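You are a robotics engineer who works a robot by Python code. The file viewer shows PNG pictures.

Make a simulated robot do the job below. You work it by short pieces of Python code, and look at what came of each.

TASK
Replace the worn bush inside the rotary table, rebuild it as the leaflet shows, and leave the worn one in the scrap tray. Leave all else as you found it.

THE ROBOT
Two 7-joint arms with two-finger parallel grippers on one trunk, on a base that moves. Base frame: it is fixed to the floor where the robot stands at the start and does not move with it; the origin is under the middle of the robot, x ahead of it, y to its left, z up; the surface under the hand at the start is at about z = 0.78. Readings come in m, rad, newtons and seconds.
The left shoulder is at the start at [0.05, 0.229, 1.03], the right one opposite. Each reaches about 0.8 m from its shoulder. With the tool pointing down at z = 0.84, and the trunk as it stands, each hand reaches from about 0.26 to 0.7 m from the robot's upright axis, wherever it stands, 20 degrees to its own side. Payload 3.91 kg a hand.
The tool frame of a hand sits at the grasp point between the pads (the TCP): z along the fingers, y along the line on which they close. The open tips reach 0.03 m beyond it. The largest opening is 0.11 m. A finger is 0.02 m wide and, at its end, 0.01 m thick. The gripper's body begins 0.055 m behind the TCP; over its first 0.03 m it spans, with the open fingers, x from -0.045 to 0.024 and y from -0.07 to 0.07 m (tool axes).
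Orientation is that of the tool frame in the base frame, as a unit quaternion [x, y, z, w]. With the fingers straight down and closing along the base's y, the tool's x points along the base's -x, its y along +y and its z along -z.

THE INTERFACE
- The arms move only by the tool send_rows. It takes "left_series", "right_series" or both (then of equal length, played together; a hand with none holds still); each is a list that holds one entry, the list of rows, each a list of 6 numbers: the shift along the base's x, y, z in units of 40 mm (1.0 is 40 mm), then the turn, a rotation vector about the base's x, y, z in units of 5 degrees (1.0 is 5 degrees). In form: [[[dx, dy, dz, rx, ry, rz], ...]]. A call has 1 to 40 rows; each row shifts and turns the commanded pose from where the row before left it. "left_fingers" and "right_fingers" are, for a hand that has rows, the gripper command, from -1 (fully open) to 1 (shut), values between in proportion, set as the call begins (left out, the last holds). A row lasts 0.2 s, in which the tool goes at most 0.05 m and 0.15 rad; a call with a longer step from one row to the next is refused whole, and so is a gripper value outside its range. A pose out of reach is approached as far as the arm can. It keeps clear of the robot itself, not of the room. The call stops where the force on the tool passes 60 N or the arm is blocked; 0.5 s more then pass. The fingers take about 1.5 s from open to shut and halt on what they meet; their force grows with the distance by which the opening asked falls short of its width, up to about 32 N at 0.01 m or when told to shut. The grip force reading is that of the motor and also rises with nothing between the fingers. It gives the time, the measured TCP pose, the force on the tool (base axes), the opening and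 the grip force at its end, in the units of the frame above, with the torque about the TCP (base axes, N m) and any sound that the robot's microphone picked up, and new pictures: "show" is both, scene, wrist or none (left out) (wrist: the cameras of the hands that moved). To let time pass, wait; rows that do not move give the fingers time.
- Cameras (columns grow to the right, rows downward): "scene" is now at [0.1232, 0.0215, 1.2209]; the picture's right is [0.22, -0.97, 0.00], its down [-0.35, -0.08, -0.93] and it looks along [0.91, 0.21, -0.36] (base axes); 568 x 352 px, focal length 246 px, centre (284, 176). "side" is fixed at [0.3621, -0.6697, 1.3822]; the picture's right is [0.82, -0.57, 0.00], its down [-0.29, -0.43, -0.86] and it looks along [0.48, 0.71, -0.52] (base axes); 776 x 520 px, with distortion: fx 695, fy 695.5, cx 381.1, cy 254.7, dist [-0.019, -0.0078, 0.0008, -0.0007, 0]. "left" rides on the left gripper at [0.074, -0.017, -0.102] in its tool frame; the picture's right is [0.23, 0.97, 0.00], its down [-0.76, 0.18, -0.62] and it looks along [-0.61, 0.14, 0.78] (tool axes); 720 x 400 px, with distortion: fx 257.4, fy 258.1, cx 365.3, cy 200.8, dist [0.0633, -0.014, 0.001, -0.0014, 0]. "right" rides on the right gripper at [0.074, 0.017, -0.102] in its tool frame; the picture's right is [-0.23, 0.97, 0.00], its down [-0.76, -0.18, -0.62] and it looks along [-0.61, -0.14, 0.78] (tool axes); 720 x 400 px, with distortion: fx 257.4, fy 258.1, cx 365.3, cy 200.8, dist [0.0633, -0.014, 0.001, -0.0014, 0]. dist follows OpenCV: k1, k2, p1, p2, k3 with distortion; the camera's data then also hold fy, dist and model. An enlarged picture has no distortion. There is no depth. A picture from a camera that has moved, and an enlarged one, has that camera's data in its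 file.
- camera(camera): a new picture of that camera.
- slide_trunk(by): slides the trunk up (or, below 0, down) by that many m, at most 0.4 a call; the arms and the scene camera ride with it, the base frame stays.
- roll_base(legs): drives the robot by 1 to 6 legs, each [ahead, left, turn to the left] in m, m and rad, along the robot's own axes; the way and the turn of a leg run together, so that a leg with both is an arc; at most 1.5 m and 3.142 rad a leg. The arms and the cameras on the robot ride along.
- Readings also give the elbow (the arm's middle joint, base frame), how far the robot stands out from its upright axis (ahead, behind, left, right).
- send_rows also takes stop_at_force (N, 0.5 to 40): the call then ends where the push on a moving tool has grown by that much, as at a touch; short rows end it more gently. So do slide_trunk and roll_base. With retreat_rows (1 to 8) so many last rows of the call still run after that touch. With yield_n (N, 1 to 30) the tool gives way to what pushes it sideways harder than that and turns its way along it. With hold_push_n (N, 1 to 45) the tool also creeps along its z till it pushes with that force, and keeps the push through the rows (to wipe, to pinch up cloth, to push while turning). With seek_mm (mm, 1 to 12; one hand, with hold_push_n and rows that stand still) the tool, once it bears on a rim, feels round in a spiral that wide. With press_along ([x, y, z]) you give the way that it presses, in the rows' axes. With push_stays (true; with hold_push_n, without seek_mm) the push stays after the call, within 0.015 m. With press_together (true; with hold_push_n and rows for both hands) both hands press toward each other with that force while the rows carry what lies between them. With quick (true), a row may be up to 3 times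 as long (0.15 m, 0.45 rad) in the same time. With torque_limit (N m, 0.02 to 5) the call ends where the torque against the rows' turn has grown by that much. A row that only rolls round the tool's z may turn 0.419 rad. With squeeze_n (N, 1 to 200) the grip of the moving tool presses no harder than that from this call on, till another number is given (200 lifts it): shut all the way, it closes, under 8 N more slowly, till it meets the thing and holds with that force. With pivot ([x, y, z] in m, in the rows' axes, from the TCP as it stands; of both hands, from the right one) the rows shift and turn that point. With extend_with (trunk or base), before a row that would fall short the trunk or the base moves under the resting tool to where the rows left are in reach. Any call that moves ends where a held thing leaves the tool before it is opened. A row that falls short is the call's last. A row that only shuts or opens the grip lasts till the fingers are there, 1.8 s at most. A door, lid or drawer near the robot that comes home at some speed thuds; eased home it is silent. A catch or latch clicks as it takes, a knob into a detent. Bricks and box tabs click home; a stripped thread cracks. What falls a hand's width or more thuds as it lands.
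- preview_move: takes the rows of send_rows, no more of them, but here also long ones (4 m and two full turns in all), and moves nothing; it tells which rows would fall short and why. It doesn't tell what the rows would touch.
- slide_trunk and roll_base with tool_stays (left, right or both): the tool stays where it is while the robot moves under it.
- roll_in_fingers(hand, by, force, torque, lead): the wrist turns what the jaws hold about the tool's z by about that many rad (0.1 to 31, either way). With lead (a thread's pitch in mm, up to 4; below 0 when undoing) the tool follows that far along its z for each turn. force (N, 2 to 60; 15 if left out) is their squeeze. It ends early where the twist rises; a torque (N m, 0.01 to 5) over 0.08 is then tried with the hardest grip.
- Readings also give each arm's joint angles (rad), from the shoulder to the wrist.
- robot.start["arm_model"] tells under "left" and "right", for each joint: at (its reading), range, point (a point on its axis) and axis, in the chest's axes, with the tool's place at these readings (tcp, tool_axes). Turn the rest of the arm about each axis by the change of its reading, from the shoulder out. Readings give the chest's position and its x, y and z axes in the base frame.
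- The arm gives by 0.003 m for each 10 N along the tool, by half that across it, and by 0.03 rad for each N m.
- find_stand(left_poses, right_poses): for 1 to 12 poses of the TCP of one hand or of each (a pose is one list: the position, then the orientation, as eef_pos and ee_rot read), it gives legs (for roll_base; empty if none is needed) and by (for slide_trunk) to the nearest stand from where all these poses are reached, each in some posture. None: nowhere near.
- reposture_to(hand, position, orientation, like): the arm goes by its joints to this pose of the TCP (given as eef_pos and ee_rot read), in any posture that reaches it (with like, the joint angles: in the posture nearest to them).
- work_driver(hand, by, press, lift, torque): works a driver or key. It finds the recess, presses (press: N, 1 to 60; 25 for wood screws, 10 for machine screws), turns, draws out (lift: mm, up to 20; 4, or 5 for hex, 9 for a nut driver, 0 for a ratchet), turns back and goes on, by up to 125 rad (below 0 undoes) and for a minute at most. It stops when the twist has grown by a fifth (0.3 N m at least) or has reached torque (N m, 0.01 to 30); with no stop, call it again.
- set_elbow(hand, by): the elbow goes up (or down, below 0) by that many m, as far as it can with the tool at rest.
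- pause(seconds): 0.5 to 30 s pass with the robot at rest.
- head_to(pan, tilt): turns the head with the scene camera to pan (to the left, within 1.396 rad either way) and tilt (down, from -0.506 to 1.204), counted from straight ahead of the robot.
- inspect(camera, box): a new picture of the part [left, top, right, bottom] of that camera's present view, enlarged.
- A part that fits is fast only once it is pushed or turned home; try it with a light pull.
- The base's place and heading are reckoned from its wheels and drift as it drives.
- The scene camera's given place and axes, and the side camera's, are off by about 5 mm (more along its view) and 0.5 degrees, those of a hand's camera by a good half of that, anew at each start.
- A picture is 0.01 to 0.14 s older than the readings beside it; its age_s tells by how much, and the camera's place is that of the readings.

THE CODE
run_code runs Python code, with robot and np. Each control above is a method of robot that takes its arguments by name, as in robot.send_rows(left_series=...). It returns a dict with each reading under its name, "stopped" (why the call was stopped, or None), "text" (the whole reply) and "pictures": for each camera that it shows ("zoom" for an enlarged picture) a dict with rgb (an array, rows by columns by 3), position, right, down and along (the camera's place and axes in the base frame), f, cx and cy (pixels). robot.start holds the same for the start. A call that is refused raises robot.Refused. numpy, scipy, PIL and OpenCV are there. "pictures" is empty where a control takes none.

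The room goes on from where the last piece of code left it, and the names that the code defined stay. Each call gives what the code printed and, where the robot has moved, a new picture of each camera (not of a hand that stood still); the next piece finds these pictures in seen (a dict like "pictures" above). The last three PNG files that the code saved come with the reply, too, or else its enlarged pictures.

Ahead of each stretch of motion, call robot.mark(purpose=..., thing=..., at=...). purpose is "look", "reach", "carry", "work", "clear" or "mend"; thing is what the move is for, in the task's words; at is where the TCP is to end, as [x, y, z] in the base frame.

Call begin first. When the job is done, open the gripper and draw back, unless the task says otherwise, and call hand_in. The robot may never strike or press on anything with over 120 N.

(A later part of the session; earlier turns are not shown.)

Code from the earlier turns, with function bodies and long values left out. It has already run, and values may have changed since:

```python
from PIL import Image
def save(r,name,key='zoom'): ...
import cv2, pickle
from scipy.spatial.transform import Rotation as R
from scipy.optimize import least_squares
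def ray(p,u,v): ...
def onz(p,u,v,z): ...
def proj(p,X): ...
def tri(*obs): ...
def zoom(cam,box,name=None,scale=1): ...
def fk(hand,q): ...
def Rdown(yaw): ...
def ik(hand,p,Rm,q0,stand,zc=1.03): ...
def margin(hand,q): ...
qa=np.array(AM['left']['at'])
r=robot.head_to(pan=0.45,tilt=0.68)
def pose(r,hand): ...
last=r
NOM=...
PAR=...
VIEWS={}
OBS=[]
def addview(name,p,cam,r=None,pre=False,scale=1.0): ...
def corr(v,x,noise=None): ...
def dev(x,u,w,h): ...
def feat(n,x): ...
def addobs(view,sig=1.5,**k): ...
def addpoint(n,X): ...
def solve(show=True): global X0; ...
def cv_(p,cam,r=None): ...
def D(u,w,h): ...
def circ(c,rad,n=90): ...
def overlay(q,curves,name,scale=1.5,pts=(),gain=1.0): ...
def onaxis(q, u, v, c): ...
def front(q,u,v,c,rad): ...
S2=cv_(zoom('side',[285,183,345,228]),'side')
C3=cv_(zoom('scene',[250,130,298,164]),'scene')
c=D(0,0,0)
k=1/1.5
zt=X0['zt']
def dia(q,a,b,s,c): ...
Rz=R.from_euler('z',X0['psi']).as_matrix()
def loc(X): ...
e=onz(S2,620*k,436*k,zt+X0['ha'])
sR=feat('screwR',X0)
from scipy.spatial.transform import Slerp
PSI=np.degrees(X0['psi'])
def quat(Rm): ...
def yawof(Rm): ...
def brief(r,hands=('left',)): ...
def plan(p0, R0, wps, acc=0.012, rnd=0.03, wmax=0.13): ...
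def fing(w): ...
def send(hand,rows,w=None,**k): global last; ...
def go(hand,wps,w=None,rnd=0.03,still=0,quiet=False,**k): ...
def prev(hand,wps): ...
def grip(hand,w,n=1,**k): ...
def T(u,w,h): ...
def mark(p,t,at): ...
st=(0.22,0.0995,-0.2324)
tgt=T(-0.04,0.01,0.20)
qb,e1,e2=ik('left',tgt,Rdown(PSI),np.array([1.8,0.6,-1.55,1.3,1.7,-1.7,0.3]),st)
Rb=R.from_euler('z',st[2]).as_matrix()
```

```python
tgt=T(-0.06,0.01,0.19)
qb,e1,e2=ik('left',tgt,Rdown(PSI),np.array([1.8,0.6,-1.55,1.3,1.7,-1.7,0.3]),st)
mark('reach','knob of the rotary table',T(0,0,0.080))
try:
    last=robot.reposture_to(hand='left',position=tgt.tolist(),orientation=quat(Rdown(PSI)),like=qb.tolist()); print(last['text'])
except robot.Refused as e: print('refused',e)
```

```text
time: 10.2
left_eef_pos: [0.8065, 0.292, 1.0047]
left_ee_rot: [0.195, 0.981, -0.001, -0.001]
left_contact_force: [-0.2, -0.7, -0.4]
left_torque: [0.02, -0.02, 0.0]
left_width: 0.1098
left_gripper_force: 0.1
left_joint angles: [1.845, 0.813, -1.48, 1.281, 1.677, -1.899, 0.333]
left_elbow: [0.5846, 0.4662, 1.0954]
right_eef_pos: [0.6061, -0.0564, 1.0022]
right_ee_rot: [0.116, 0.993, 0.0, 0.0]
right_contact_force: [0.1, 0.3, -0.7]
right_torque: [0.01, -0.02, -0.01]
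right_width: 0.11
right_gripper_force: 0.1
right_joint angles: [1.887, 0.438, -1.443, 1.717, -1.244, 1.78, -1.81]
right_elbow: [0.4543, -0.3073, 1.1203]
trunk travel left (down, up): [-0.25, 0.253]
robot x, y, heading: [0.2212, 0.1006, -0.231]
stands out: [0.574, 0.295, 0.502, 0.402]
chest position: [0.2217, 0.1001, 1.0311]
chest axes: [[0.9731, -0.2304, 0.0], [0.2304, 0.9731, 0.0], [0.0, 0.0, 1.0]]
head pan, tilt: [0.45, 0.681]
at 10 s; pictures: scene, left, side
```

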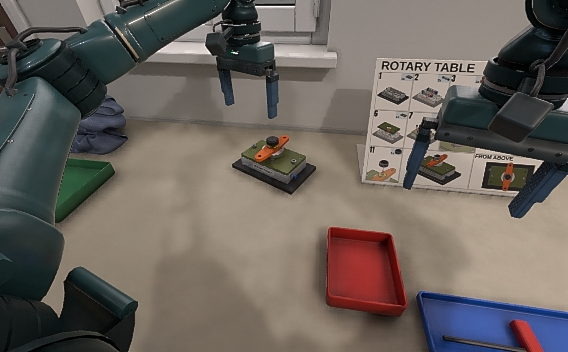

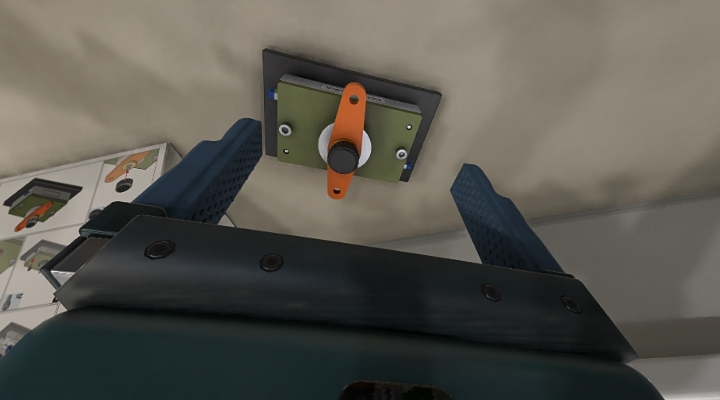

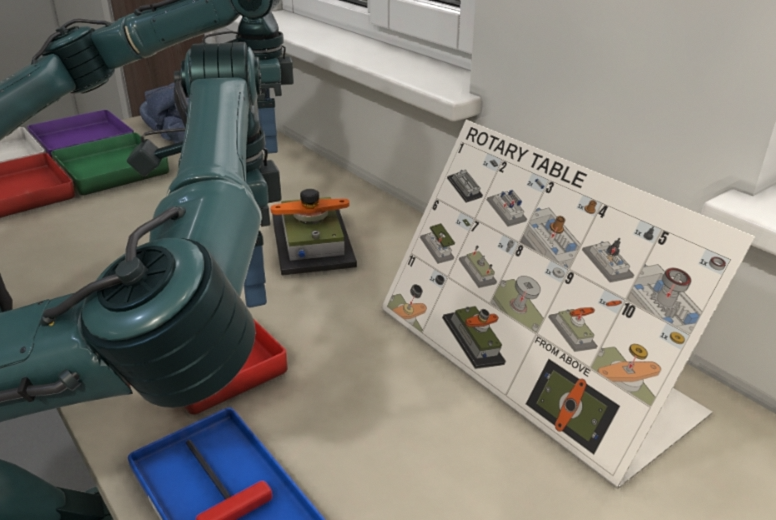

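```python
L2=zoom('left',[250,40,455,205]); r2=last
names=['knobtop','holeNear','holeFar','screwR','screwL','dowelR','dowelL','PNRT','PNLT','PNRB','PNLB','PFLT','HNR','HNL']
q=cv_(L2,'left',r2); overlay(q,[],'a.png',2,[feat(n,X0) for n in names],gain=1.2)
for n in names: print(n,proj(q,feat(n,X0))[0]*2)
tp,tR=pose(r2,'left'); print(tR.T@(L2['position']-tp))
```

```text
knobtop [667.3175 581.9756]
holeNear [721.9259 283.842 ]
holeFar [636.5329 726.7461]
screwR [387.6005 432.6751]
screwL [953.9343 548.0212]
dowelR [390.3369 534.0007]
dowelL [991.1897 416.6208]
PNRT [283.1475  55.2936]
PNLT [1149.952   264.1735]
PNRB [299.4832  45.6818]
PNLB [1138.7791  249.126 ]
PFLT [985.2073 684.4026]
HNR [392.8418 162.9752]
HNL [1031.0149  311.2653]
[ 0.0725 -0.016  -0.1016]
at 10 s; pictures: a.png
```

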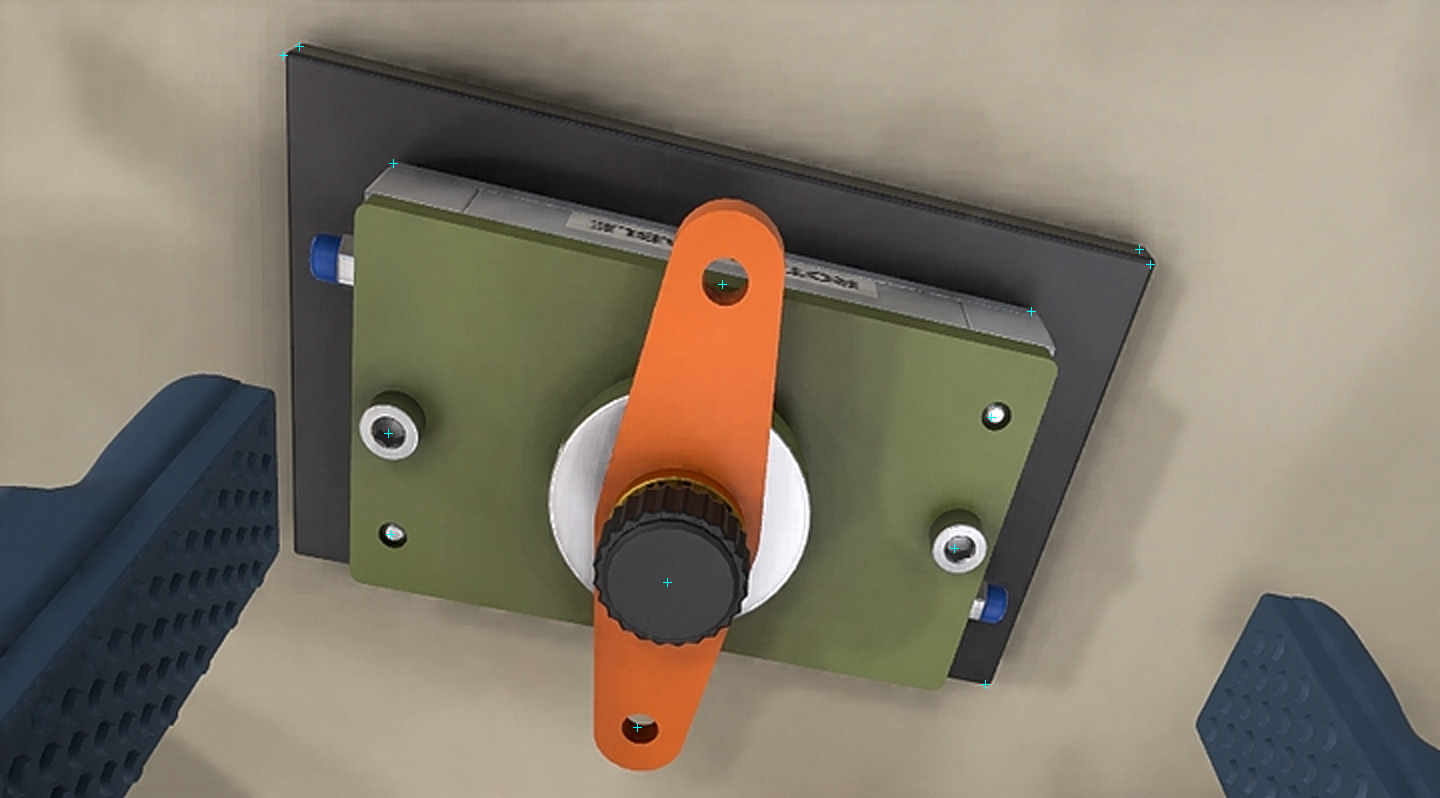

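```python
addview('L2',L2,'left',r2,scale=2)
addobs('L2',knobtop=(671.5,583),holeNear=(725,282),holeFar=(640,728),screwR=(389,432),screwL=(958,549),dowelR=(393,534.5),dowelL=(996,416),HNR=(394,162),HNL=(1035,311))
addobs('L2',3,PNRT=(286,53),PNLT=(1155,264),PFLT=(989,686))
solve(); PSI=np.degrees(X0['psi'])
go('left',[(T(0,0,0.135),Rdown(PSI),0.035),(T(0,0,0.102),None,0.02)],w=0.05)
L3=zoom('left',[225,110,485,260]); r3=last
q=cv_(L3,'left',r3); overlay(q,[circ(D(0,0,X0['hk']),0.013)],'a.png',2,[feat(n,X0) for n in names],gain=1.2)
for n in names: print(n,proj(q,feat(n,X0))[0]*2)
```

```text
cx=0.8591(1.1) cy=0.2604(0.5) psi=-0.3924(2.5) zt=0.7837(1.8) s=0.0656(0.3) hs=0.0531(0.5) da=0.0299(0.2) db=0.0658(0.3) hc=0.0453(0.5) hk=0.0939(0.6) ah=0.0540(0.3) ad=0.0013(3.7) ha=0.0722(0.5) pu=0.0613(0.3) pw=0.0991(0.4) hp=0.0119(0.4) hu=0.0447(0.2) hw=0.0755(0.3) fa=0.0099(0.1) fb=0.0010(0.5) fz=0.0300(0.5) dx=0.0002(2.3) dy=-0.0007(2.5) dth=0.0035(3.9) left0=0.0002(0.5) left1=-0.0008(0.6) left2=0.0052(1.4) left3=-0.0024(2.9) left4=-0.0027(2.8) left5=0.0087(1.7) right0=-0.0032(0.5) right1=-0.0001(0.6) right2=0.0013(1.5) right3=-0.0001(3.2) right4=-0.0037(2.8) right5=0.0007(1.8) scene0=-0.0004(2.5) scene1=-0.0005(2.4) scene2=-0.0039(2.4) scene3=0.0036(3.3) scene4=-0.0051(3.8) scene5=0.0085(2.3) side0=0.0008(4.3) side1=-0.0012(4.3) side2=-0.0021(4.8) side3=0.0050(3.8) side4=0.0032(4.1) side5=-0.0041(3.7)
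big res []
t=11.9 left p=[0.862  0.2624 0.9142] loc=[0.002  0.0031 0.1005] yaw=-22.5 z=[ 0.0047  0.0031 -1.    ] F=[0.3, 0.0, -0.9] T=[-0.01, 0.0, -0.01] w=0.0499 g=0.1 stop=None
  >> left joints allow a turn about the tool's z of: [3.142, -2.618]
knobtop [744.3923 209.5078]
holeNear [ 860.7097 -386.8517]
holeFar [668.9033 465.9583]
screwR [233.1462 -47.8861]
screwL [1209.9645  161.4187]
dowelR [252.1571 142.1719]
dowelL [1291.3817  -73.21  ]
PNRT [  32.7217 -745.5942]
PNLT [1543.1993 -324.2628]
PNRB [  71.889  -739.5674]
PNLB [1506.8652 -338.5994]
PFLT [1185.4534  387.0947]
HNR [ 241.547  -521.5884]
HNL [1330.6803 -235.9919]
at 12 s; pictures: scene, left, side, a.png
```

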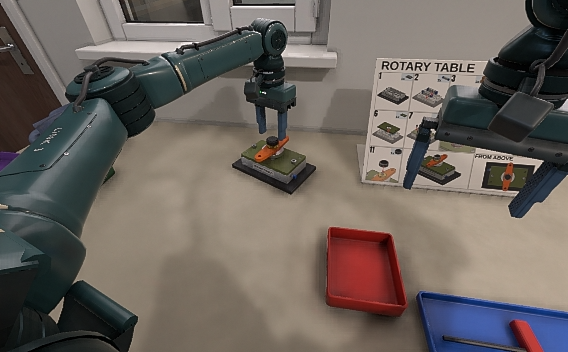

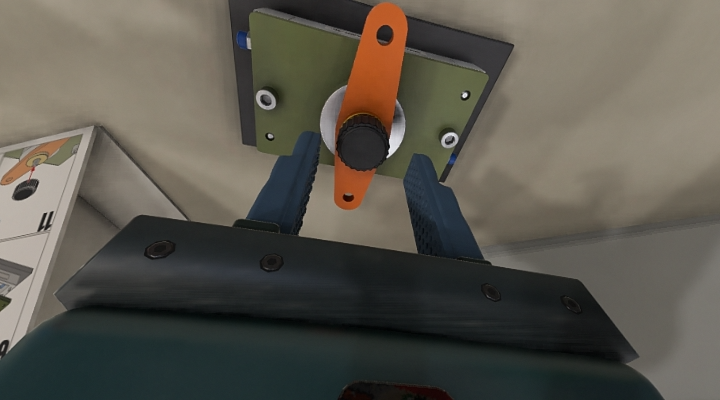

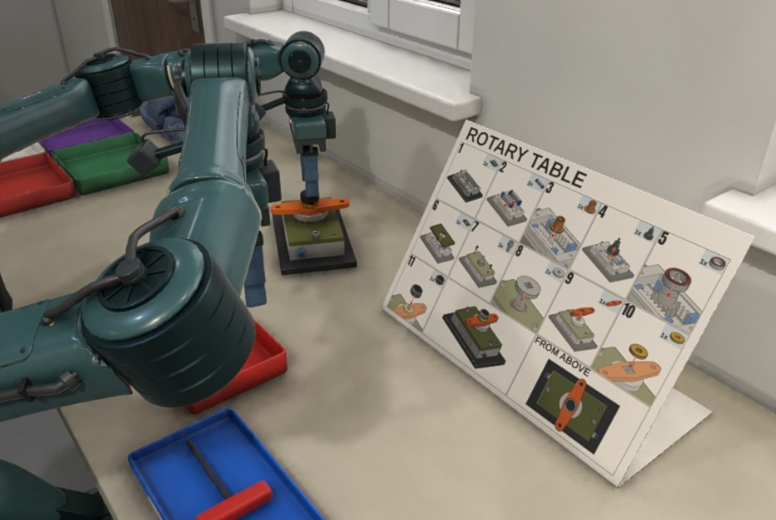

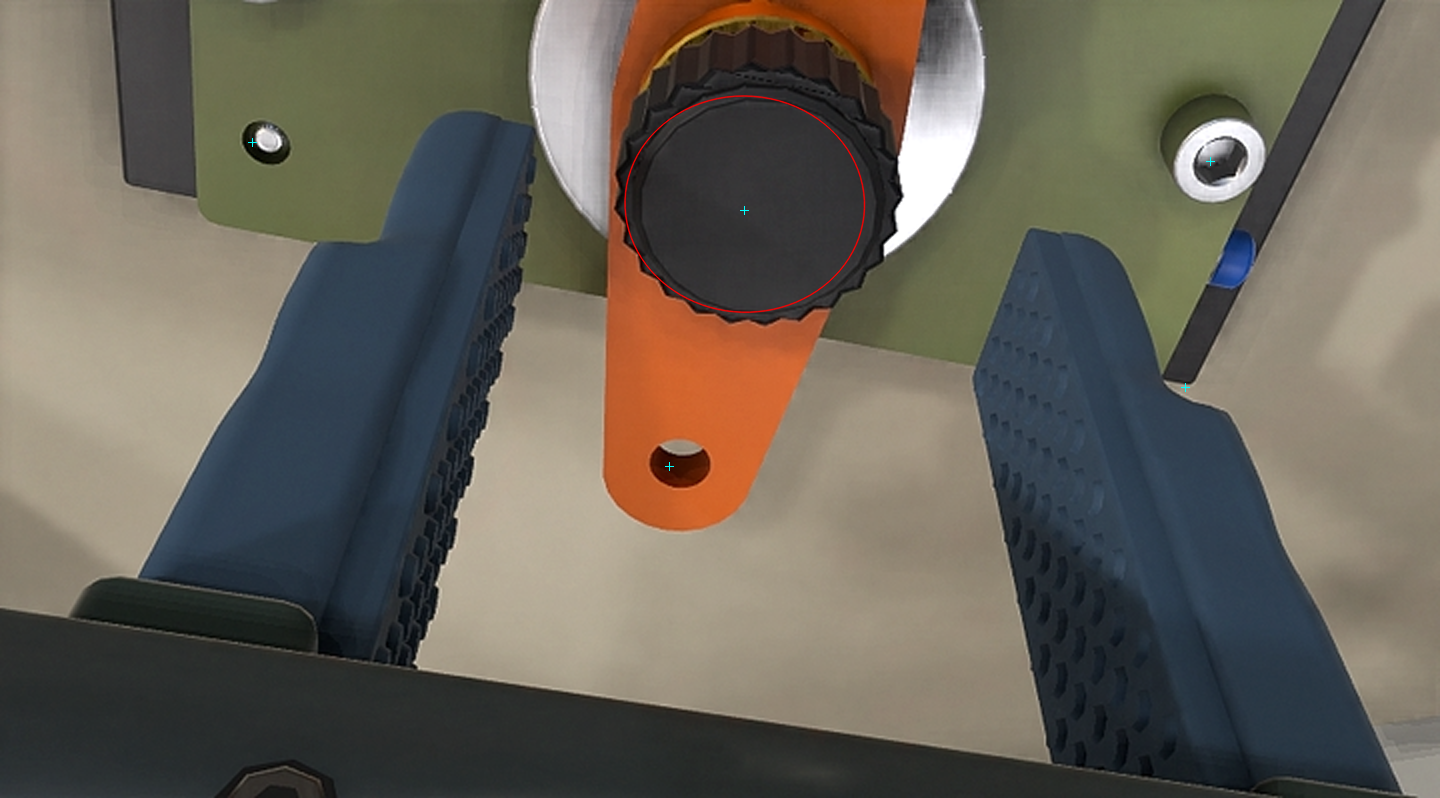

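```python
print(last['left_eef_pos'],last['left_ee_rot'],L3['position'],seen['left']['position'])
last=robot.pause(seconds=0.5); brief(last); print(last['text'])
rr=robot.inspect(camera='left',box=[225,0,525,220]); print(rr.keys())
L3=rr['pictures']['zoom']; r3=last
tp,tR=pose(last,'left'); print(L3['position'],tR.T@(L3['position']-tp))
q=cv_(L3,'left',r3); overlay(q,[circ(D(0,0,X0['hk']),0.013)],'a.png',2,[feat(n,X0) for n in names],gain=1.2)
for n in names: print(n,proj(q,feat(n,X0))[0]*2)
```

```text
[0.862, 0.2624, 0.9142] [0.195, 0.981, 0.002, 0.002] [0.7841 0.273  1.0192] [0.7841 0.273  1.0192]
t=12.4 left p=[0.8619 0.2624 0.914 ] loc=[0.0018 0.0031 0.1003] yaw=-22.5 z=[ 0.0031  0.0055 -1.    ] F=[0.0, -0.9, -0.1] T=[0.02, 0.01, -0.01] w=0.0499 g=0.0 stop=None
time: 12.4
left_eef_pos: [0.8619, 0.2624, 0.914]
left_ee_rot: [0.195, 0.981, 0.003, 0.001]
left_contact_force: [0.0, -0.9, -0.1]
left_mean force: [-0.13, 0.19, -0.38]
left_torque: [0.02, 0.01, -0.01]
left_width: 0.0499
left_gripper_force: 0.0
left_joint angles: [1.674, 0.66, -1.504, 1.063, 1.574, -1.721, 0.246]
left_elbow: [0.6121, 0.4211, 1.0618]
right_eef_pos: [0.6062, -0.0565, 1.0023]
right_ee_rot: [0.116, 0.993, 0.0, 0.0]
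right_contact_force: [-0.2, 0.7, 0.7]
right_mean force: [-0.21, -0.03, 0.32]
right_torque: [0.01, -0.03, -0.01]
right_width: 0.11
right_gripper_force: 0.0
right_joint angles: [1.887, 0.438, -1.443, 1.717, -1.243, 1.78, -1.81]
right_elbow: [0.4543, -0.3073, 1.1203]
trunk travel left (down, up): [-0.25, 0.253]
robot x, y, heading: [0.2212, 0.1006, -0.231]
stands out: [0.633, 0.295, 0.463, 0.402]
chest position: [0.2217, 0.1001, 1.0311]
chest axes: [[0.9731, -0.2304, 0.0], [0.2304, 0.9731, 0.0], [0.0, 0.0, 1.0]]
head pan, tilt: [0.45, 0.681]
dict_keys(['stopped', 'text', '1.86 times; it has an f, cx and cy of its own', 'pictures'])
[0.7841 0.273  1.0191] [ 0.0759 -0.0193 -0.1053]
knobtop [665.1793 537.3598]
holeNear [745.73   122.6158]
holeFar [612.4869 716.0114]
screwR [308.8141 358.6188]
screwL [988.7066 503.6838]
dowelR [322.0065 490.9126]
dowelL [1045.0654  340.5356]
PNRT [ 169.0898 -126.3722]
PNLT [1219.505   166.1329]
PNRB [ 196.3094 -122.1422]
PNLB [1194.1915  156.2141]
PFLT [971.6061 660.7306]
HNR [314.4684  29.2876]
HNL [1072.0084  227.4928]
at 12 s; pictures: scene, side, a.png
```

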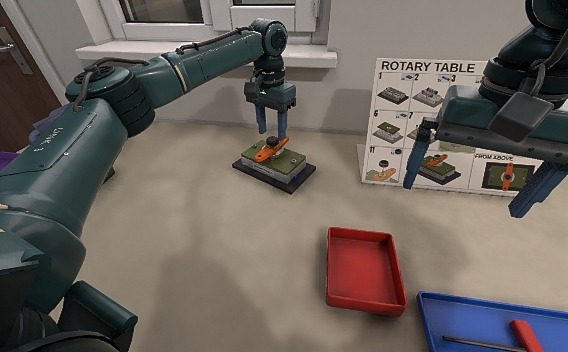

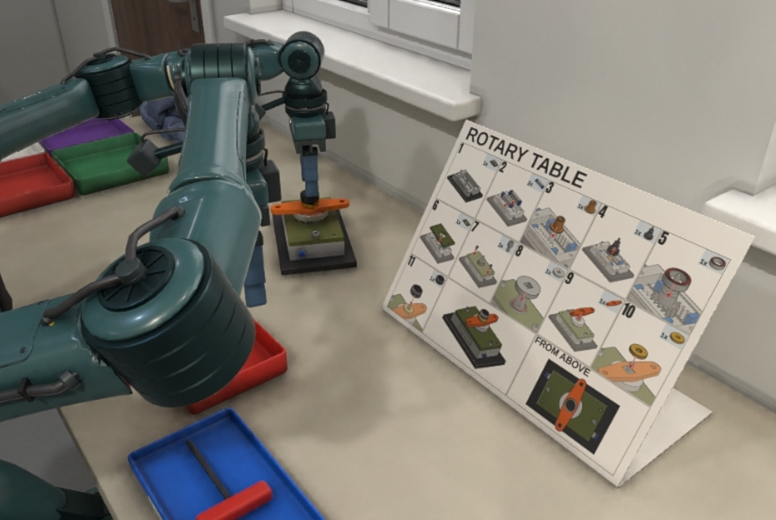

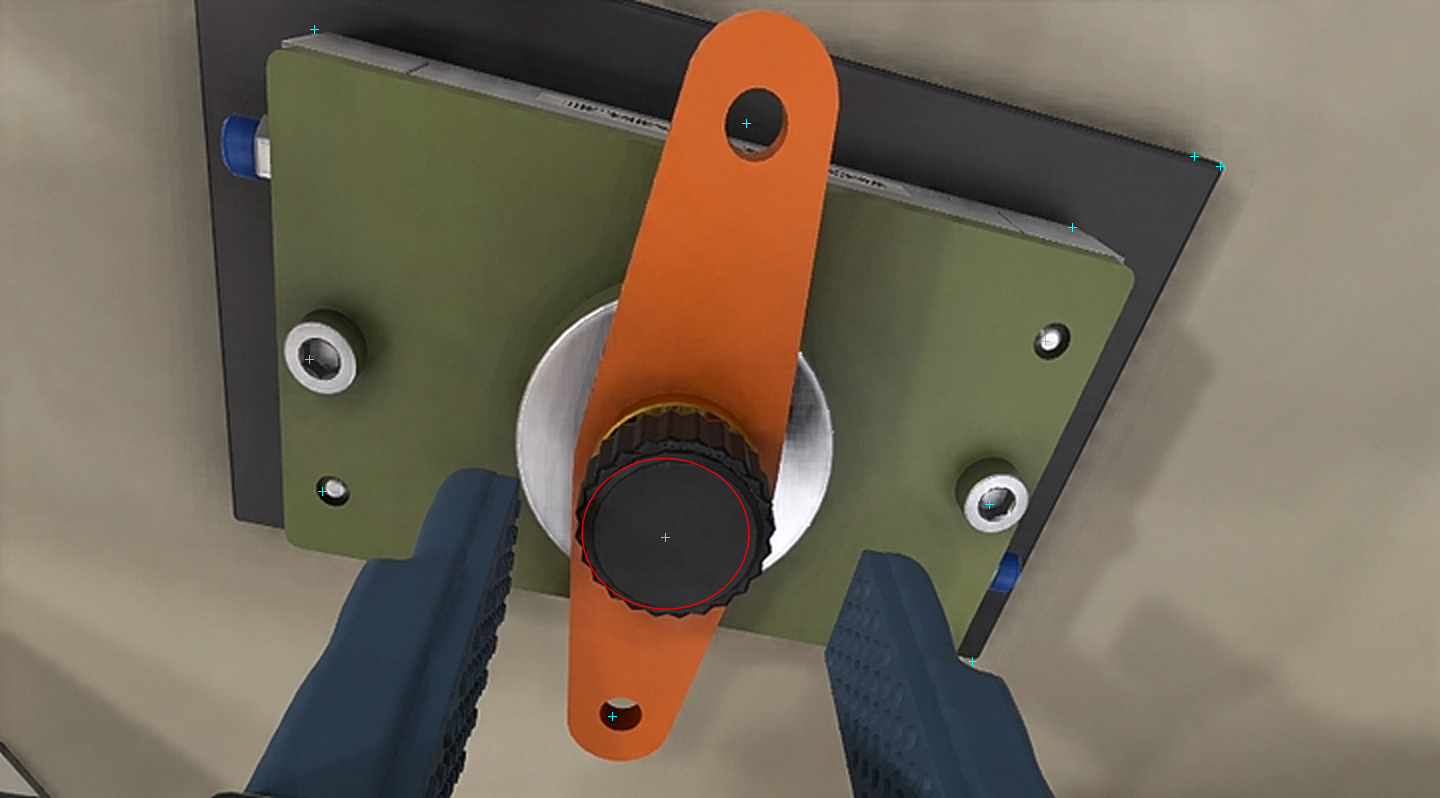

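```python
addview('L3',L3,'left',r3,scale=2)
addobs('L3',knobtop=(675,537),holeNear=(756,124.5),holeFar=(620,713.5),screwR=(320.5,358),screwL=(995.5,503),dowelR=(333,490),dowelL=(1051.5,341),HNR=(322,31),HNL=(1077,229))
addobs('L3',3,PNLT=(1224,168),PFLT=(975,659))
addobs('L3',2.5,f_mp=(519,478),f_pp=(863,550),f_pm=(824,657))
NOM={'left':(np.array([0.074,-0.0173,-0.1023]),NOM['left'][1]),'right':(np.array([0.074,0.0173,-0.1023]),NOM['right'][1])}
def toolfromcam(p,hand):
    M=R.from_matrix(np.array([p['right'],p['down'],p['along']]).T).as_matrix(); tR=M@NOM[hand][1].T
    return np.array(p['position'])-tR@NOM[hand][0],tR
def chi():
    s=0
    for vn,n,uv,sig in OBS:
        if vn[0]=='L' and n[:2]!='f_':
            e=proj(corr(VIEWS[vn],X0),feat(n,X0))[0]*VIEWS[vn]['scale']-uv; s+=e@e/sig**2
    return s
solve(False); print('eef-based',chi())
for n,v in VIEWS.items():
    if v['cam'] in NOM:
        t2=toolfromcam(v,v['cam']); print(n,(t2[0]-v['tool'][0])*1000,R.from_matrix(t2[1]@v['tool'][1].T).as_rotvec()*1000); v['tool']=t2
solve(); print('cam-based',chi())
```

```text
eef-based 104.40973845887977
L1 [-0.0096  1.1518  3.0224] [-0.2244 -0.9652 -0.3546]
R1 [ 0.7056 -1.0004  0.6943] [0.1463 1.4831 1.1047]
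LF1 [-0.0096  1.1518  3.0224] [-0.2244 -0.9652 -0.3546]
LF2 [-0.0096  1.1518  3.0224] [-0.2244 -0.9652 -0.3546]
RF1 [ 0.7056 -1.0004  0.6943] [0.1463 1.4831 1.1047]
RF2 [ 0.7056 -1.0004  0.6943] [0.1463 1.4831 1.1047]
L2 [ 1.8045  0.2321 -0.6414] [-1.6277  0.073  -3.0022]
L3 [-2.402  -1.603   3.0862] [-3.4598 -1.0038 -1.2681]
cx=0.8575(0.7) cy=0.2607(0.3) psi=-0.3955(2.1) zt=0.7867(1.3) s=0.0651(0.2) hs=0.0528(0.5) da=0.0296(0.2) db=0.0653(0.2) hc=0.0450(0.5) hk=0.0936(0.5) ah=0.0534(0.2) ad=-0.0007(2.6) ha=0.0718(0.5) pu=0.0608(0.3) pw=0.0984(0.3) hp=0.0118(0.4) hu=0.0444(0.2) hw=0.0751(0.2) fa=0.0098(0.1) fb=0.0010(0.3) fz=0.0301(0.5) dx=0.0014(2.3) dy=0.0007(2.4) dth=0.0026(3.9) left0=0.0007(0.3) left1=0.0007(0.5) left2=0.0046(1.0) left3=0.0033(2.2) left4=-0.0042(1.9) left5=0.0108(1.6) right0=-0.0046(0.4) right1=0.0012(0.6) right2=0.0005(1.0) right3=0.0033(3.1) right4=0.0028(2.4) right5=0.0016(1.8) scene0=-0.0022(2.4) scene1=-0.0024(2.3) scene2=-0.0022(2.2) scene3=0.0028(3.2) scene4=-0.0037(3.7) scene5=0.0101(2.2) side0=-0.0003(4.3) side1=-0.0015(4.2) side2=0.0031(4.5) side3=0.0062(3.8) side4=0.0014(4.1) side5=-0.0022(3.7)
big res [('L3', 'HNR', [3.3, 1.2])]
cam-based 264.74424910132075
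at 12 s; pictures: none, as the robot has not moved
```

```python
def pnp(p,hand,obs,scale,t0):
    v={k:p[k] for k in p if k!='rgb'}; v.update(cam=hand,pre=False,tool=t0)
    def res(z): 
        q=corr(v,X0,z); return np.r_[np.concatenate([(proj(q,feat(n,X0) if isinstance(n,str) else n)[0]*scale-uv)/sg for n,uv,sg in obs]),z[:3]/0.003,z[3:]/0.004]
    so=least_squares(res,np.zeros(6),x_scale=0.001); return corr(v,X0,so.x),so
cmd={'L1':None,'L2':np.array([0.8071,0.2921,1.0037]),'L3':np.array([0.8597,0.2605,0.9147])}
rd={'L1':r,'L2':r2,'L3':r3}
for n in ['L1','L2','L3']:
    v=VIEWS[n]; q,so=pnp(v,'left',[(o[1],o[2],o[3]) for o in OBS if o[0]==n and o[1][:2]!='f_'],v['scale'],v['tool'])
    tp,tR=q['tool']; a,b,_=fk('left',rd[n]['left_joint angles']); F=np.array(rd[n]['chest axes']).T@a+rd[n]['chest position']
    print(n,'pic',tp,'cam-pic',(v['tool'][0]-tp)*1e3,'eef-pic',(pose(rd[n],'left')[0]-tp)*1e3,'fk-pic',(F-tp)*1e3,'cmd-pic',None if cmd[n] is None else (cmd[n]-tp)*1e3,'z',tR[:,2],round(so.cost,1))
```

```text
L1 pic [0.7466 0.3163 0.9539] cam-pic [0.1033 0.487  0.6902] eef-pic [ 0.1129 -0.6648 -2.3322] fk-pic [-0.4059  0.4163 -2.3763] cmd-pic None z [ 0.0001 -0.     -1.    ] 1.5
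L2 pic [0.8069 0.2917 1.0054] cam-pic [ 1.4528  0.5053 -1.3292] eef-pic [-0.3517  0.2731 -0.6878] fk-pic [ 2.494  1.229 -1.567] cmd-pic [ 0.2483  0.3731 -1.6878] z [-0.002  -0.0023 -1.    ] 1.4
L3 pic [0.8602 0.2611 0.9166] cam-pic [-0.7203 -0.3083  0.473 ] eef-pic [ 1.6817  1.2948 -2.6133] fk-pic [ 2.7802  0.6512 -1.6687] cmd-pic [-0.5183 -0.6052 -1.9133] z [ 0.0067  0.0046 -1.    ] 3.6
at 12 s; pictures: none, as the robot has not moved
```

```python
def avgpose(r,hand,p=None,extra=None):
    if p is None: p=robot.camera(camera=hand)['pictures'][hand]
    a=pose(r,hand); b=toolfromcam(p,hand); ps=[a[0],b[0]]+([extra] if extra is not None else [])
    return np.mean(ps,0),R.from_matrix([a[1],b[1]]).mean().as_matrix()
for n,v in VIEWS.items():
    if v['cam'] in NOM:
        rr_=rd.get(n,r); v['tool']=avgpose(rr_,v['cam'],v,cmd.get(n))
import inspect as _i
def solve(show=True):
    global X0,VP
    keys=list(PAR); groups={}
    for n,v in VIEWS.items():
        g=(v['cam'],)+tuple(np.round(v['tool'][0] if 'tool' in v else v['position'],4)); v['g']=groups.setdefault(g,len(groups))
    sg=np.tile([.0008]*3+[.002]*3,len(groups))
    for g,i in groups.items():
        if g[0]=='side': sg[6*i:6*i+6]=1e-6
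        if g[0]=='scene': sg[6*i:6*i+3]=.0012
    m=np.r_[[PAR[k][0] for k in keys],np.zeros(len(sg))]; s=np.r_[[PAR[k][1] for k in keys],sg]
    def res(z,det=False):
        vv=m+z*s; x=dict(zip(keys,vv)); nz=vv[len(keys):].reshape(-1,6)
        cv={n:corr(v,x,nz[v['g']]) for n,v in VIEWS.items()}; out=[]
        for vn,n,uv,sig in OBS:
            q=cv[vn]
            if n[:2]=='f_':
                tp,tR=q['tool']; X=tp+tR@np.array([x['fa']*(1 if n[3]=='p' else -1),(VIEWS[vn]['w']/2+x['fb'])*(1 if n[2]=='p' else -1),x['fz']])
            else: X=feat(n,x)
            out.append((proj(q,X)[0]*VIEWS[vn]['scale']-uv)/sig)
        if det: return x,out,cv
        return np.r_[np.concatenate(out),z]
    so=least_squares(res,np.zeros(len(m))); X0,out,VP=res(so.x,True)
    cov=np.linalg.inv(so.jac.T@so.jac); sd_=np.sqrt(np.diag(cov))*s
    if show:
        print(' '.join(f'{k}={X0[k]:.4f}({sd_[i]*1000:.1f})' for i,k in enumerate(keys)))
        print('big res',[(o[0],o[1],np.round(e*o[3],1).tolist()) for o,e in zip(OBS,out) if np.linalg.norm(e)>2])
solve(); PSI=np.degrees(X0['psi']); Rz=R.from_euler('z',X0['psi']).as_matrix(); zt=X0['zt']
tp,tR=VP['L3']['tool']; print('tips now',loc(tp+tR[:,2]*0.03),tR[:,2],yawof(tR),tp)
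CMD={'left':(cmd['L3'].copy(),Rdown(-22.49)),'right':avgpose(last,'right')}
def send(hand,rows,w=None,**k):
    global last
    rows=np.array(rows,float); a={}
    if w is not None: a[hand+'_fingers']=fing(w)
    while len(rows):
        a[hand+'_series']=[rows[:40].tolist()]
        last=robot.send_rows(**a,**k); a.pop(hand+'_fingers',None)
        p,Rm=CMD[hand]
        for x in rows[:40]: p=p+x[:3]*0.04; Rm=R.from_rotvec(np.radians(x[3:]*5)).as_matrix()@Rm
        CMD[hand]=(p,Rm); rows=rows[40:]
        if last['stopped'] or any(x in k for x in ('hold_push_n','yield_n','pivot')): resync(hand)
        if last['stopped']: break
    return last
def resync(hand): CMD[hand]=avgpose(last,hand)
def go(hand,wps,w=None,rnd=0.03,still=0,quiet=False,**k):
    rows=plan(*CMD[hand],wps,rnd=rnd)
    if still: rows=np.r_[rows,np.zeros((still,6))]
    r=send(hand,rows,w,**k)
    if not quiet: brief(r,(hand,))
    return r
def prev(hand,wps):
    rows=plan(*CMD[hand],wps); print(len(rows),robot.preview_move(**{hand+'_series':[rows[:40].tolist()]})['text'])
def brief(r,hands=('left',)):
    for h in hands:
        p,Rm=avgpose(r,h); c,cR=CMD[h]
        print(f"t={r['time']} {h} p={p} tips={loc(p+Rm[:,2]*0.03)} meas-cmd={np.round(Rz.T@(p-c)*1e3,1)} yaw={yawof(Rm):.1f} z={Rm[:,2]} F={r[h+'_contact_force']} T={r[h+'_torque']} w={r[h+'_width']} g={r[h+'_gripper_force']} stop={r['stopped']}")
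    std=('time','left_','right_','trunk travel','robot x','stands out','chest ','head pan')
    ex=[l for l in r['text'].split('\n') if (not l.startswith(std) or (l.startswith(hands[0]+'_mean'))) and 'joints allow' not in l]
    if ex: print('  >>',' | '.join(ex))
def hz(hand,box):
    p=zoom(hand,box); v={k:p[k] for k in p if k!='rgb'}; v.update(cam=hand,pre=False,tool=avgpose(last,hand,p,CMD[hand][0]))
    q=corr(v,X0); q['rgb']=p['rgb']; q['raw']=v; q['w']=last[hand+'_width']; return q
def fz(cam,box): return cv_(zoom(cam,box),cam)
def around(cam,X,half):
    p=robot.camera(camera=cam)['pictures'][cam]
    if cam in NOM:
        v={k:p[k] for k in p if k!='rgb'}; v.update(cam=cam,pre=False,tool=avgpose(last,cam,p)); q=corr(v,X0)
    else: q=cv_(p,cam)
    u,v=proj(q,X)[0]; h,w=p['rgb'].shape[:2]; hw=half*w/h
    u=np.clip(u,hw,w-hw); v=np.clip(v,half,h-half); b=[u-hw,v-half,u+hw,v+half]
    return hz(cam,b) if cam in NOM else fz(cam,b)
```

```text
cx=0.8589(0.9) cy=0.2607(0.5) psi=-0.3931(2.3) zt=0.7839(1.6) s=0.0655(0.3) hs=0.0531(0.5) da=0.0298(0.2) db=0.0657(0.3) hc=0.0452(0.5) hk=0.0939(0.6) ah=0.0538(0.3) ad=0.0012(2.7) ha=0.0721(0.5) pu=0.0612(0.3) pw=0.0990(0.4) hp=0.0119(0.4) hu=0.0446(0.2) hw=0.0756(0.3) fa=0.0098(0.1) fb=0.0009(0.3) fz=0.0300(0.5) dx=0.0006(2.5) dy=-0.0005(2.7) dth=0.0034(4.1) left0=0.0003(0.4) left1=0.0001(0.5) left2=0.0046(1.0) left3=-0.0008(2.7) left4=-0.0017(2.2) left5=0.0094(1.7) right0=-0.0038(0.5) right1=0.0009(0.6) right2=0.0007(1.0) right3=0.0010(3.5) right4=-0.0021(3.0) right5=0.0005(2.0) scene0=-0.0007(2.5) scene1=-0.0006(2.5) scene2=-0.0035(2.6) scene3=0.0035(3.4) scene4=-0.0051(3.8) scene5=0.0088(2.5) side0=0.0006(4.3) side1=-0.0012(4.3) side2=-0.0009(5.1) side3=0.0052(3.8) side4=0.0027(4.2) side5=-0.0037(3.8)
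big res []
tips now [0.0018 0.0015 0.1014] [ 0.0046  0.0043 -1.    ] -22.529478058280528 [0.861  0.2612 0.9153]
at 12 s; pictures: none, as the robot has not moved
```

```python
OFF=np.array([-0.0009,-0.0012,0.0])
def TD(u,w,h): return T(u+OFF[0],w+OFF[1],h+OFF[2])
go('left',[(TD(0,0,0.0800),Rdown(PSI),0.01)])
grip('left',0.0)
q=hz('left',[225,0,525,220]); overlay(q,[circ(D(0,0,X0['hk']),0.013)],'a.png',2,[feat(n,X0) for n in names],gain=1.2)
overlay(fz('side',[270,165,360,235]),[],'b.png',1.2)
```

```text
t=13.4 left p=[0.8591 0.26   0.8947] tips=[ 0.0005 -0.0004  0.0808] meas-cmd=[1.4 0.6 0.8] yaw=-22.5 z=[ 0.0028  0.0037 -1.    ] F=[0.3, -0.5, -0.7] T=[-0.02, -0.01, 0.0] w=0.0499 g=0.1 stop=None
t=14.1 left p=[0.8593 0.2601 0.8946] tips=[ 0.0007 -0.0003  0.0807] meas-cmd=[1.5 0.8 0.7] yaw=-22.5 z=[ 0.0038  0.0025 -1.    ] F=[0.0, 0.7, 0.7] T=[-0.01, -0.05, 0.01] w=0.031 g=31.7 stop=None
  >> left_mean force: [0.49, 0.18, 0.63]
at 14 s; pictures: scene, left, side, a.png, b.png
```

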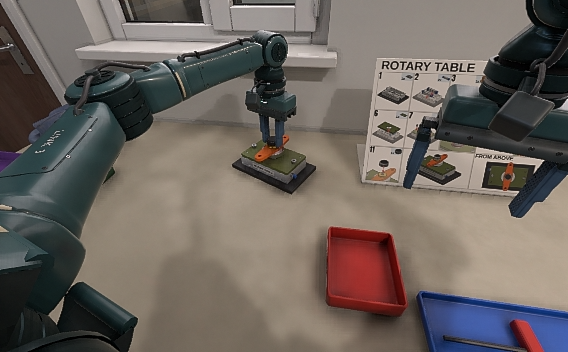

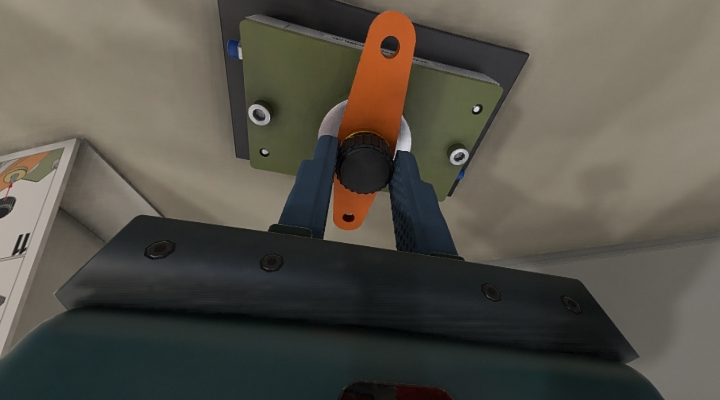

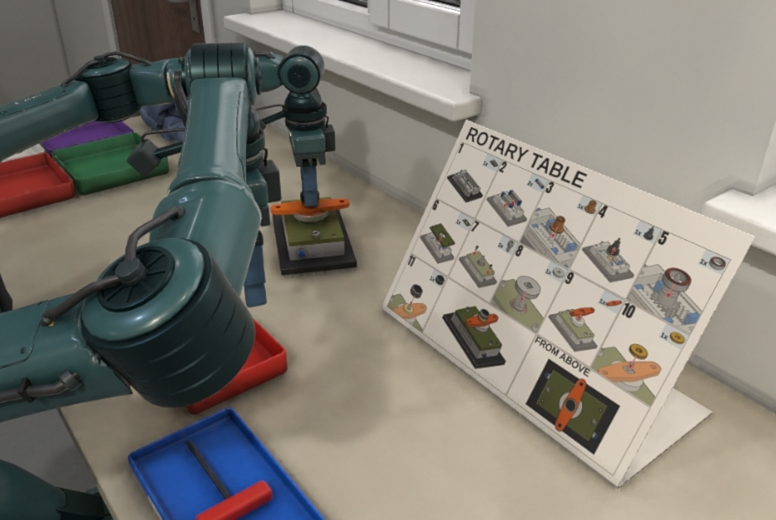

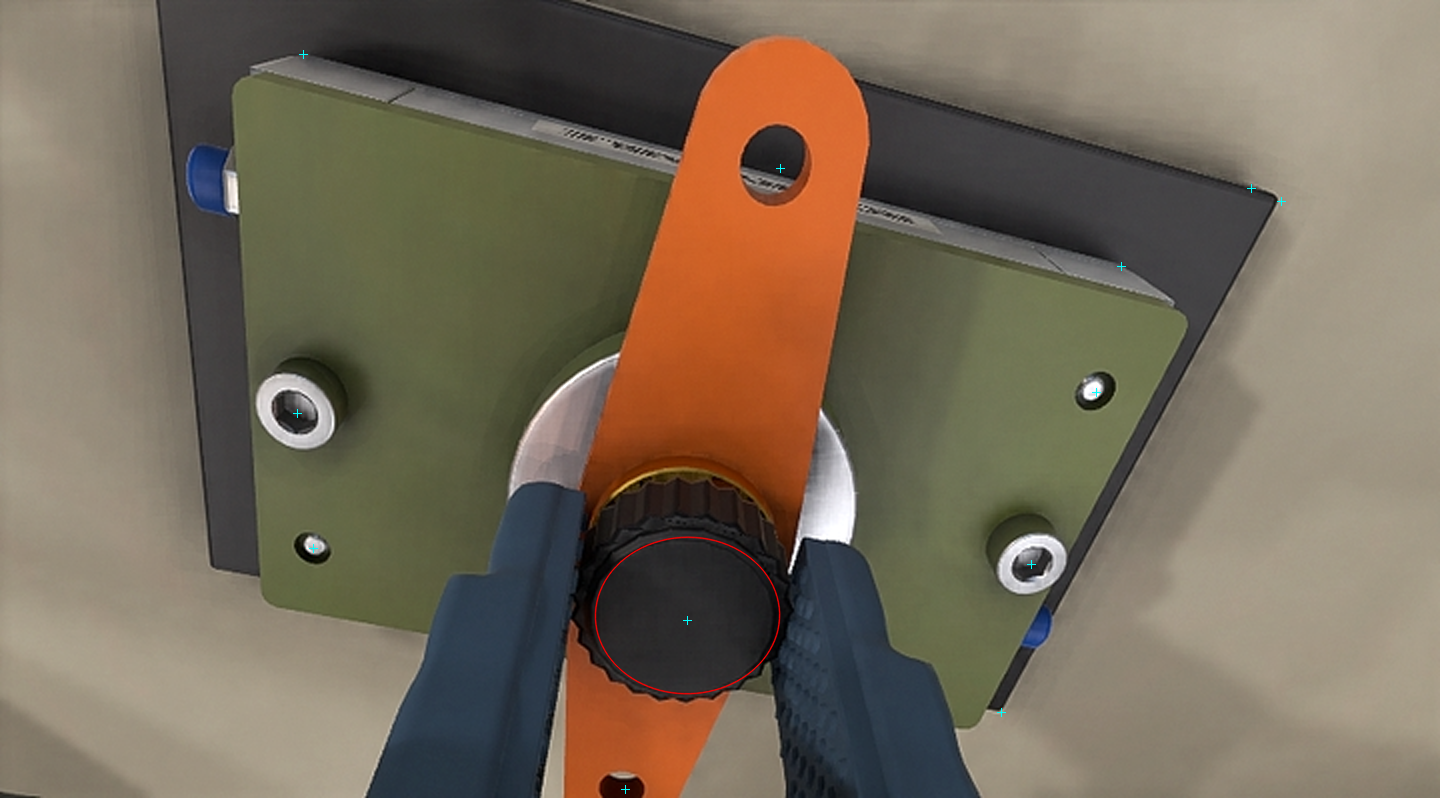

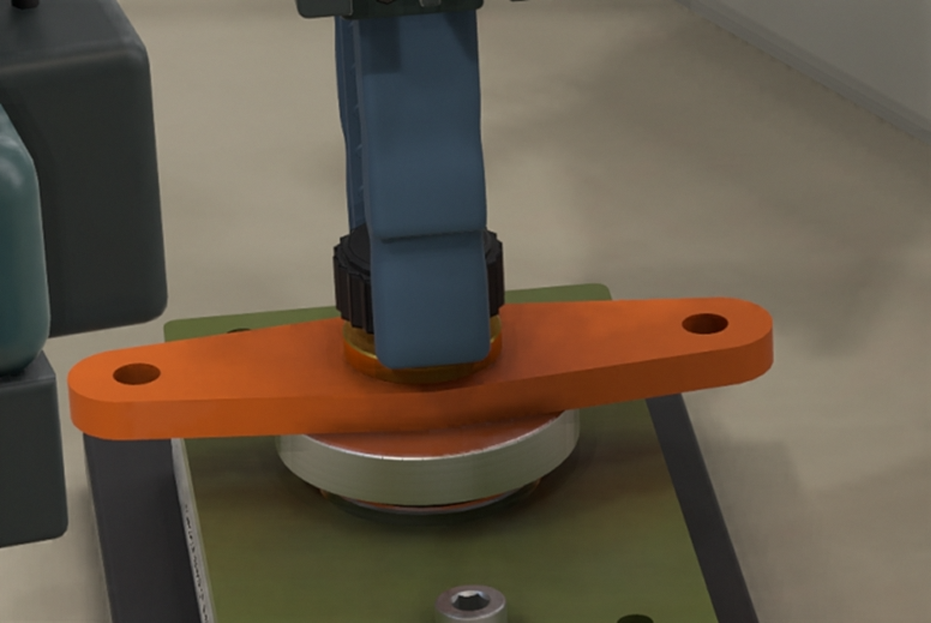

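```python
KNOB_CMD=(CMD['left'][0].copy(),CMD['left'][1].copy())
mark('work','undo the knob',CMD['left'][0])
r=send('left',[[0,0,0,0,0,0.6]]+[[0,0,0,0,0,1.1]]*4,torque_limit=0.8); brief(r)
overlay(fz('side',[260,175,370,280]),[],'b.png',1.2)
```

```text
t=15.5 left p=[0.8585 0.2591 0.8947] tips=[ 0.0004 -0.0014  0.0808] meas-cmd=[ 1.2 -0.4  0.8] yaw=2.5 z=[ 0.0082  0.004  -1.    ] F=[2.9, 0.7, -0.1] T=[0.02, -0.09, -0.05] w=0.031 g=32.5 stop=None
at 15 s; pictures: scene, left, side, b.png
```

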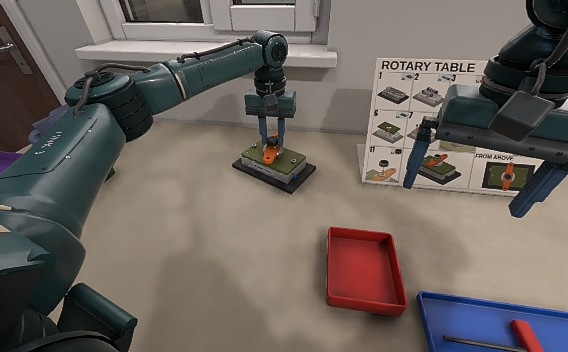

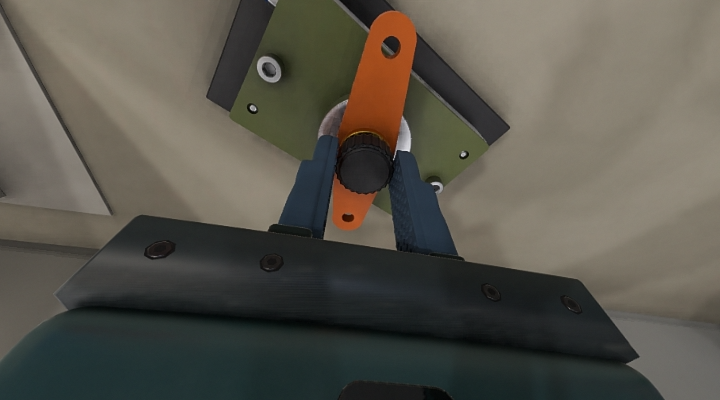

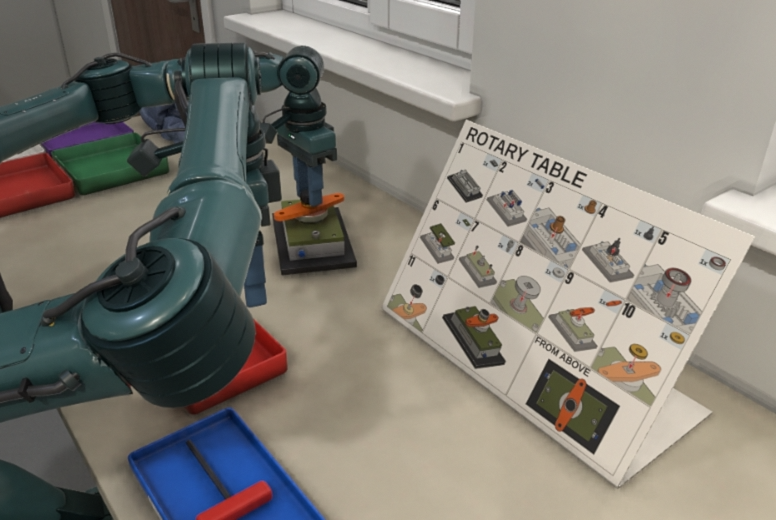

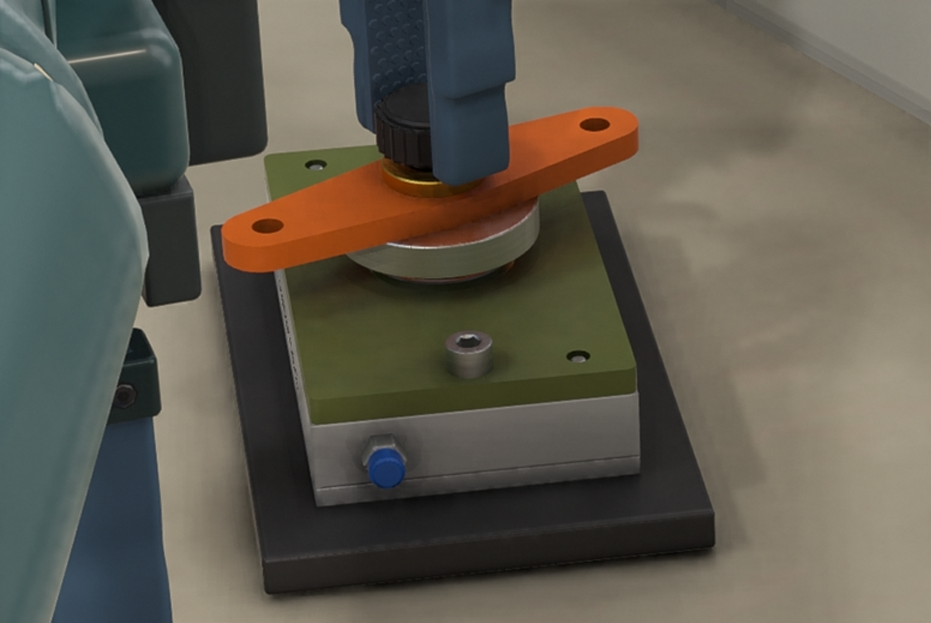

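```python
r=send('left',[[0,0,0,0,0,0.6]]+[[0,0,0,0,0,1.2]]*10,torque_limit=0.4); brief(r)
overlay(fz('side',[260,175,370,280]),[],'b.png',1.2)
```

```text
t=18.0 left p=[0.8588 0.2602 0.8956] tips=[ 0.0002 -0.0003  0.0817] meas-cmd=[1.  0.8 1.7] yaw=65.6 z=[ 0.0068  0.0039 -1.    ] F=[2.5, 0.2, 0.8] T=[0.01, -0.13, -0.05] w=0.031 g=32.0 stop=None
at 18 s; pictures: scene, left, side, b.png
```

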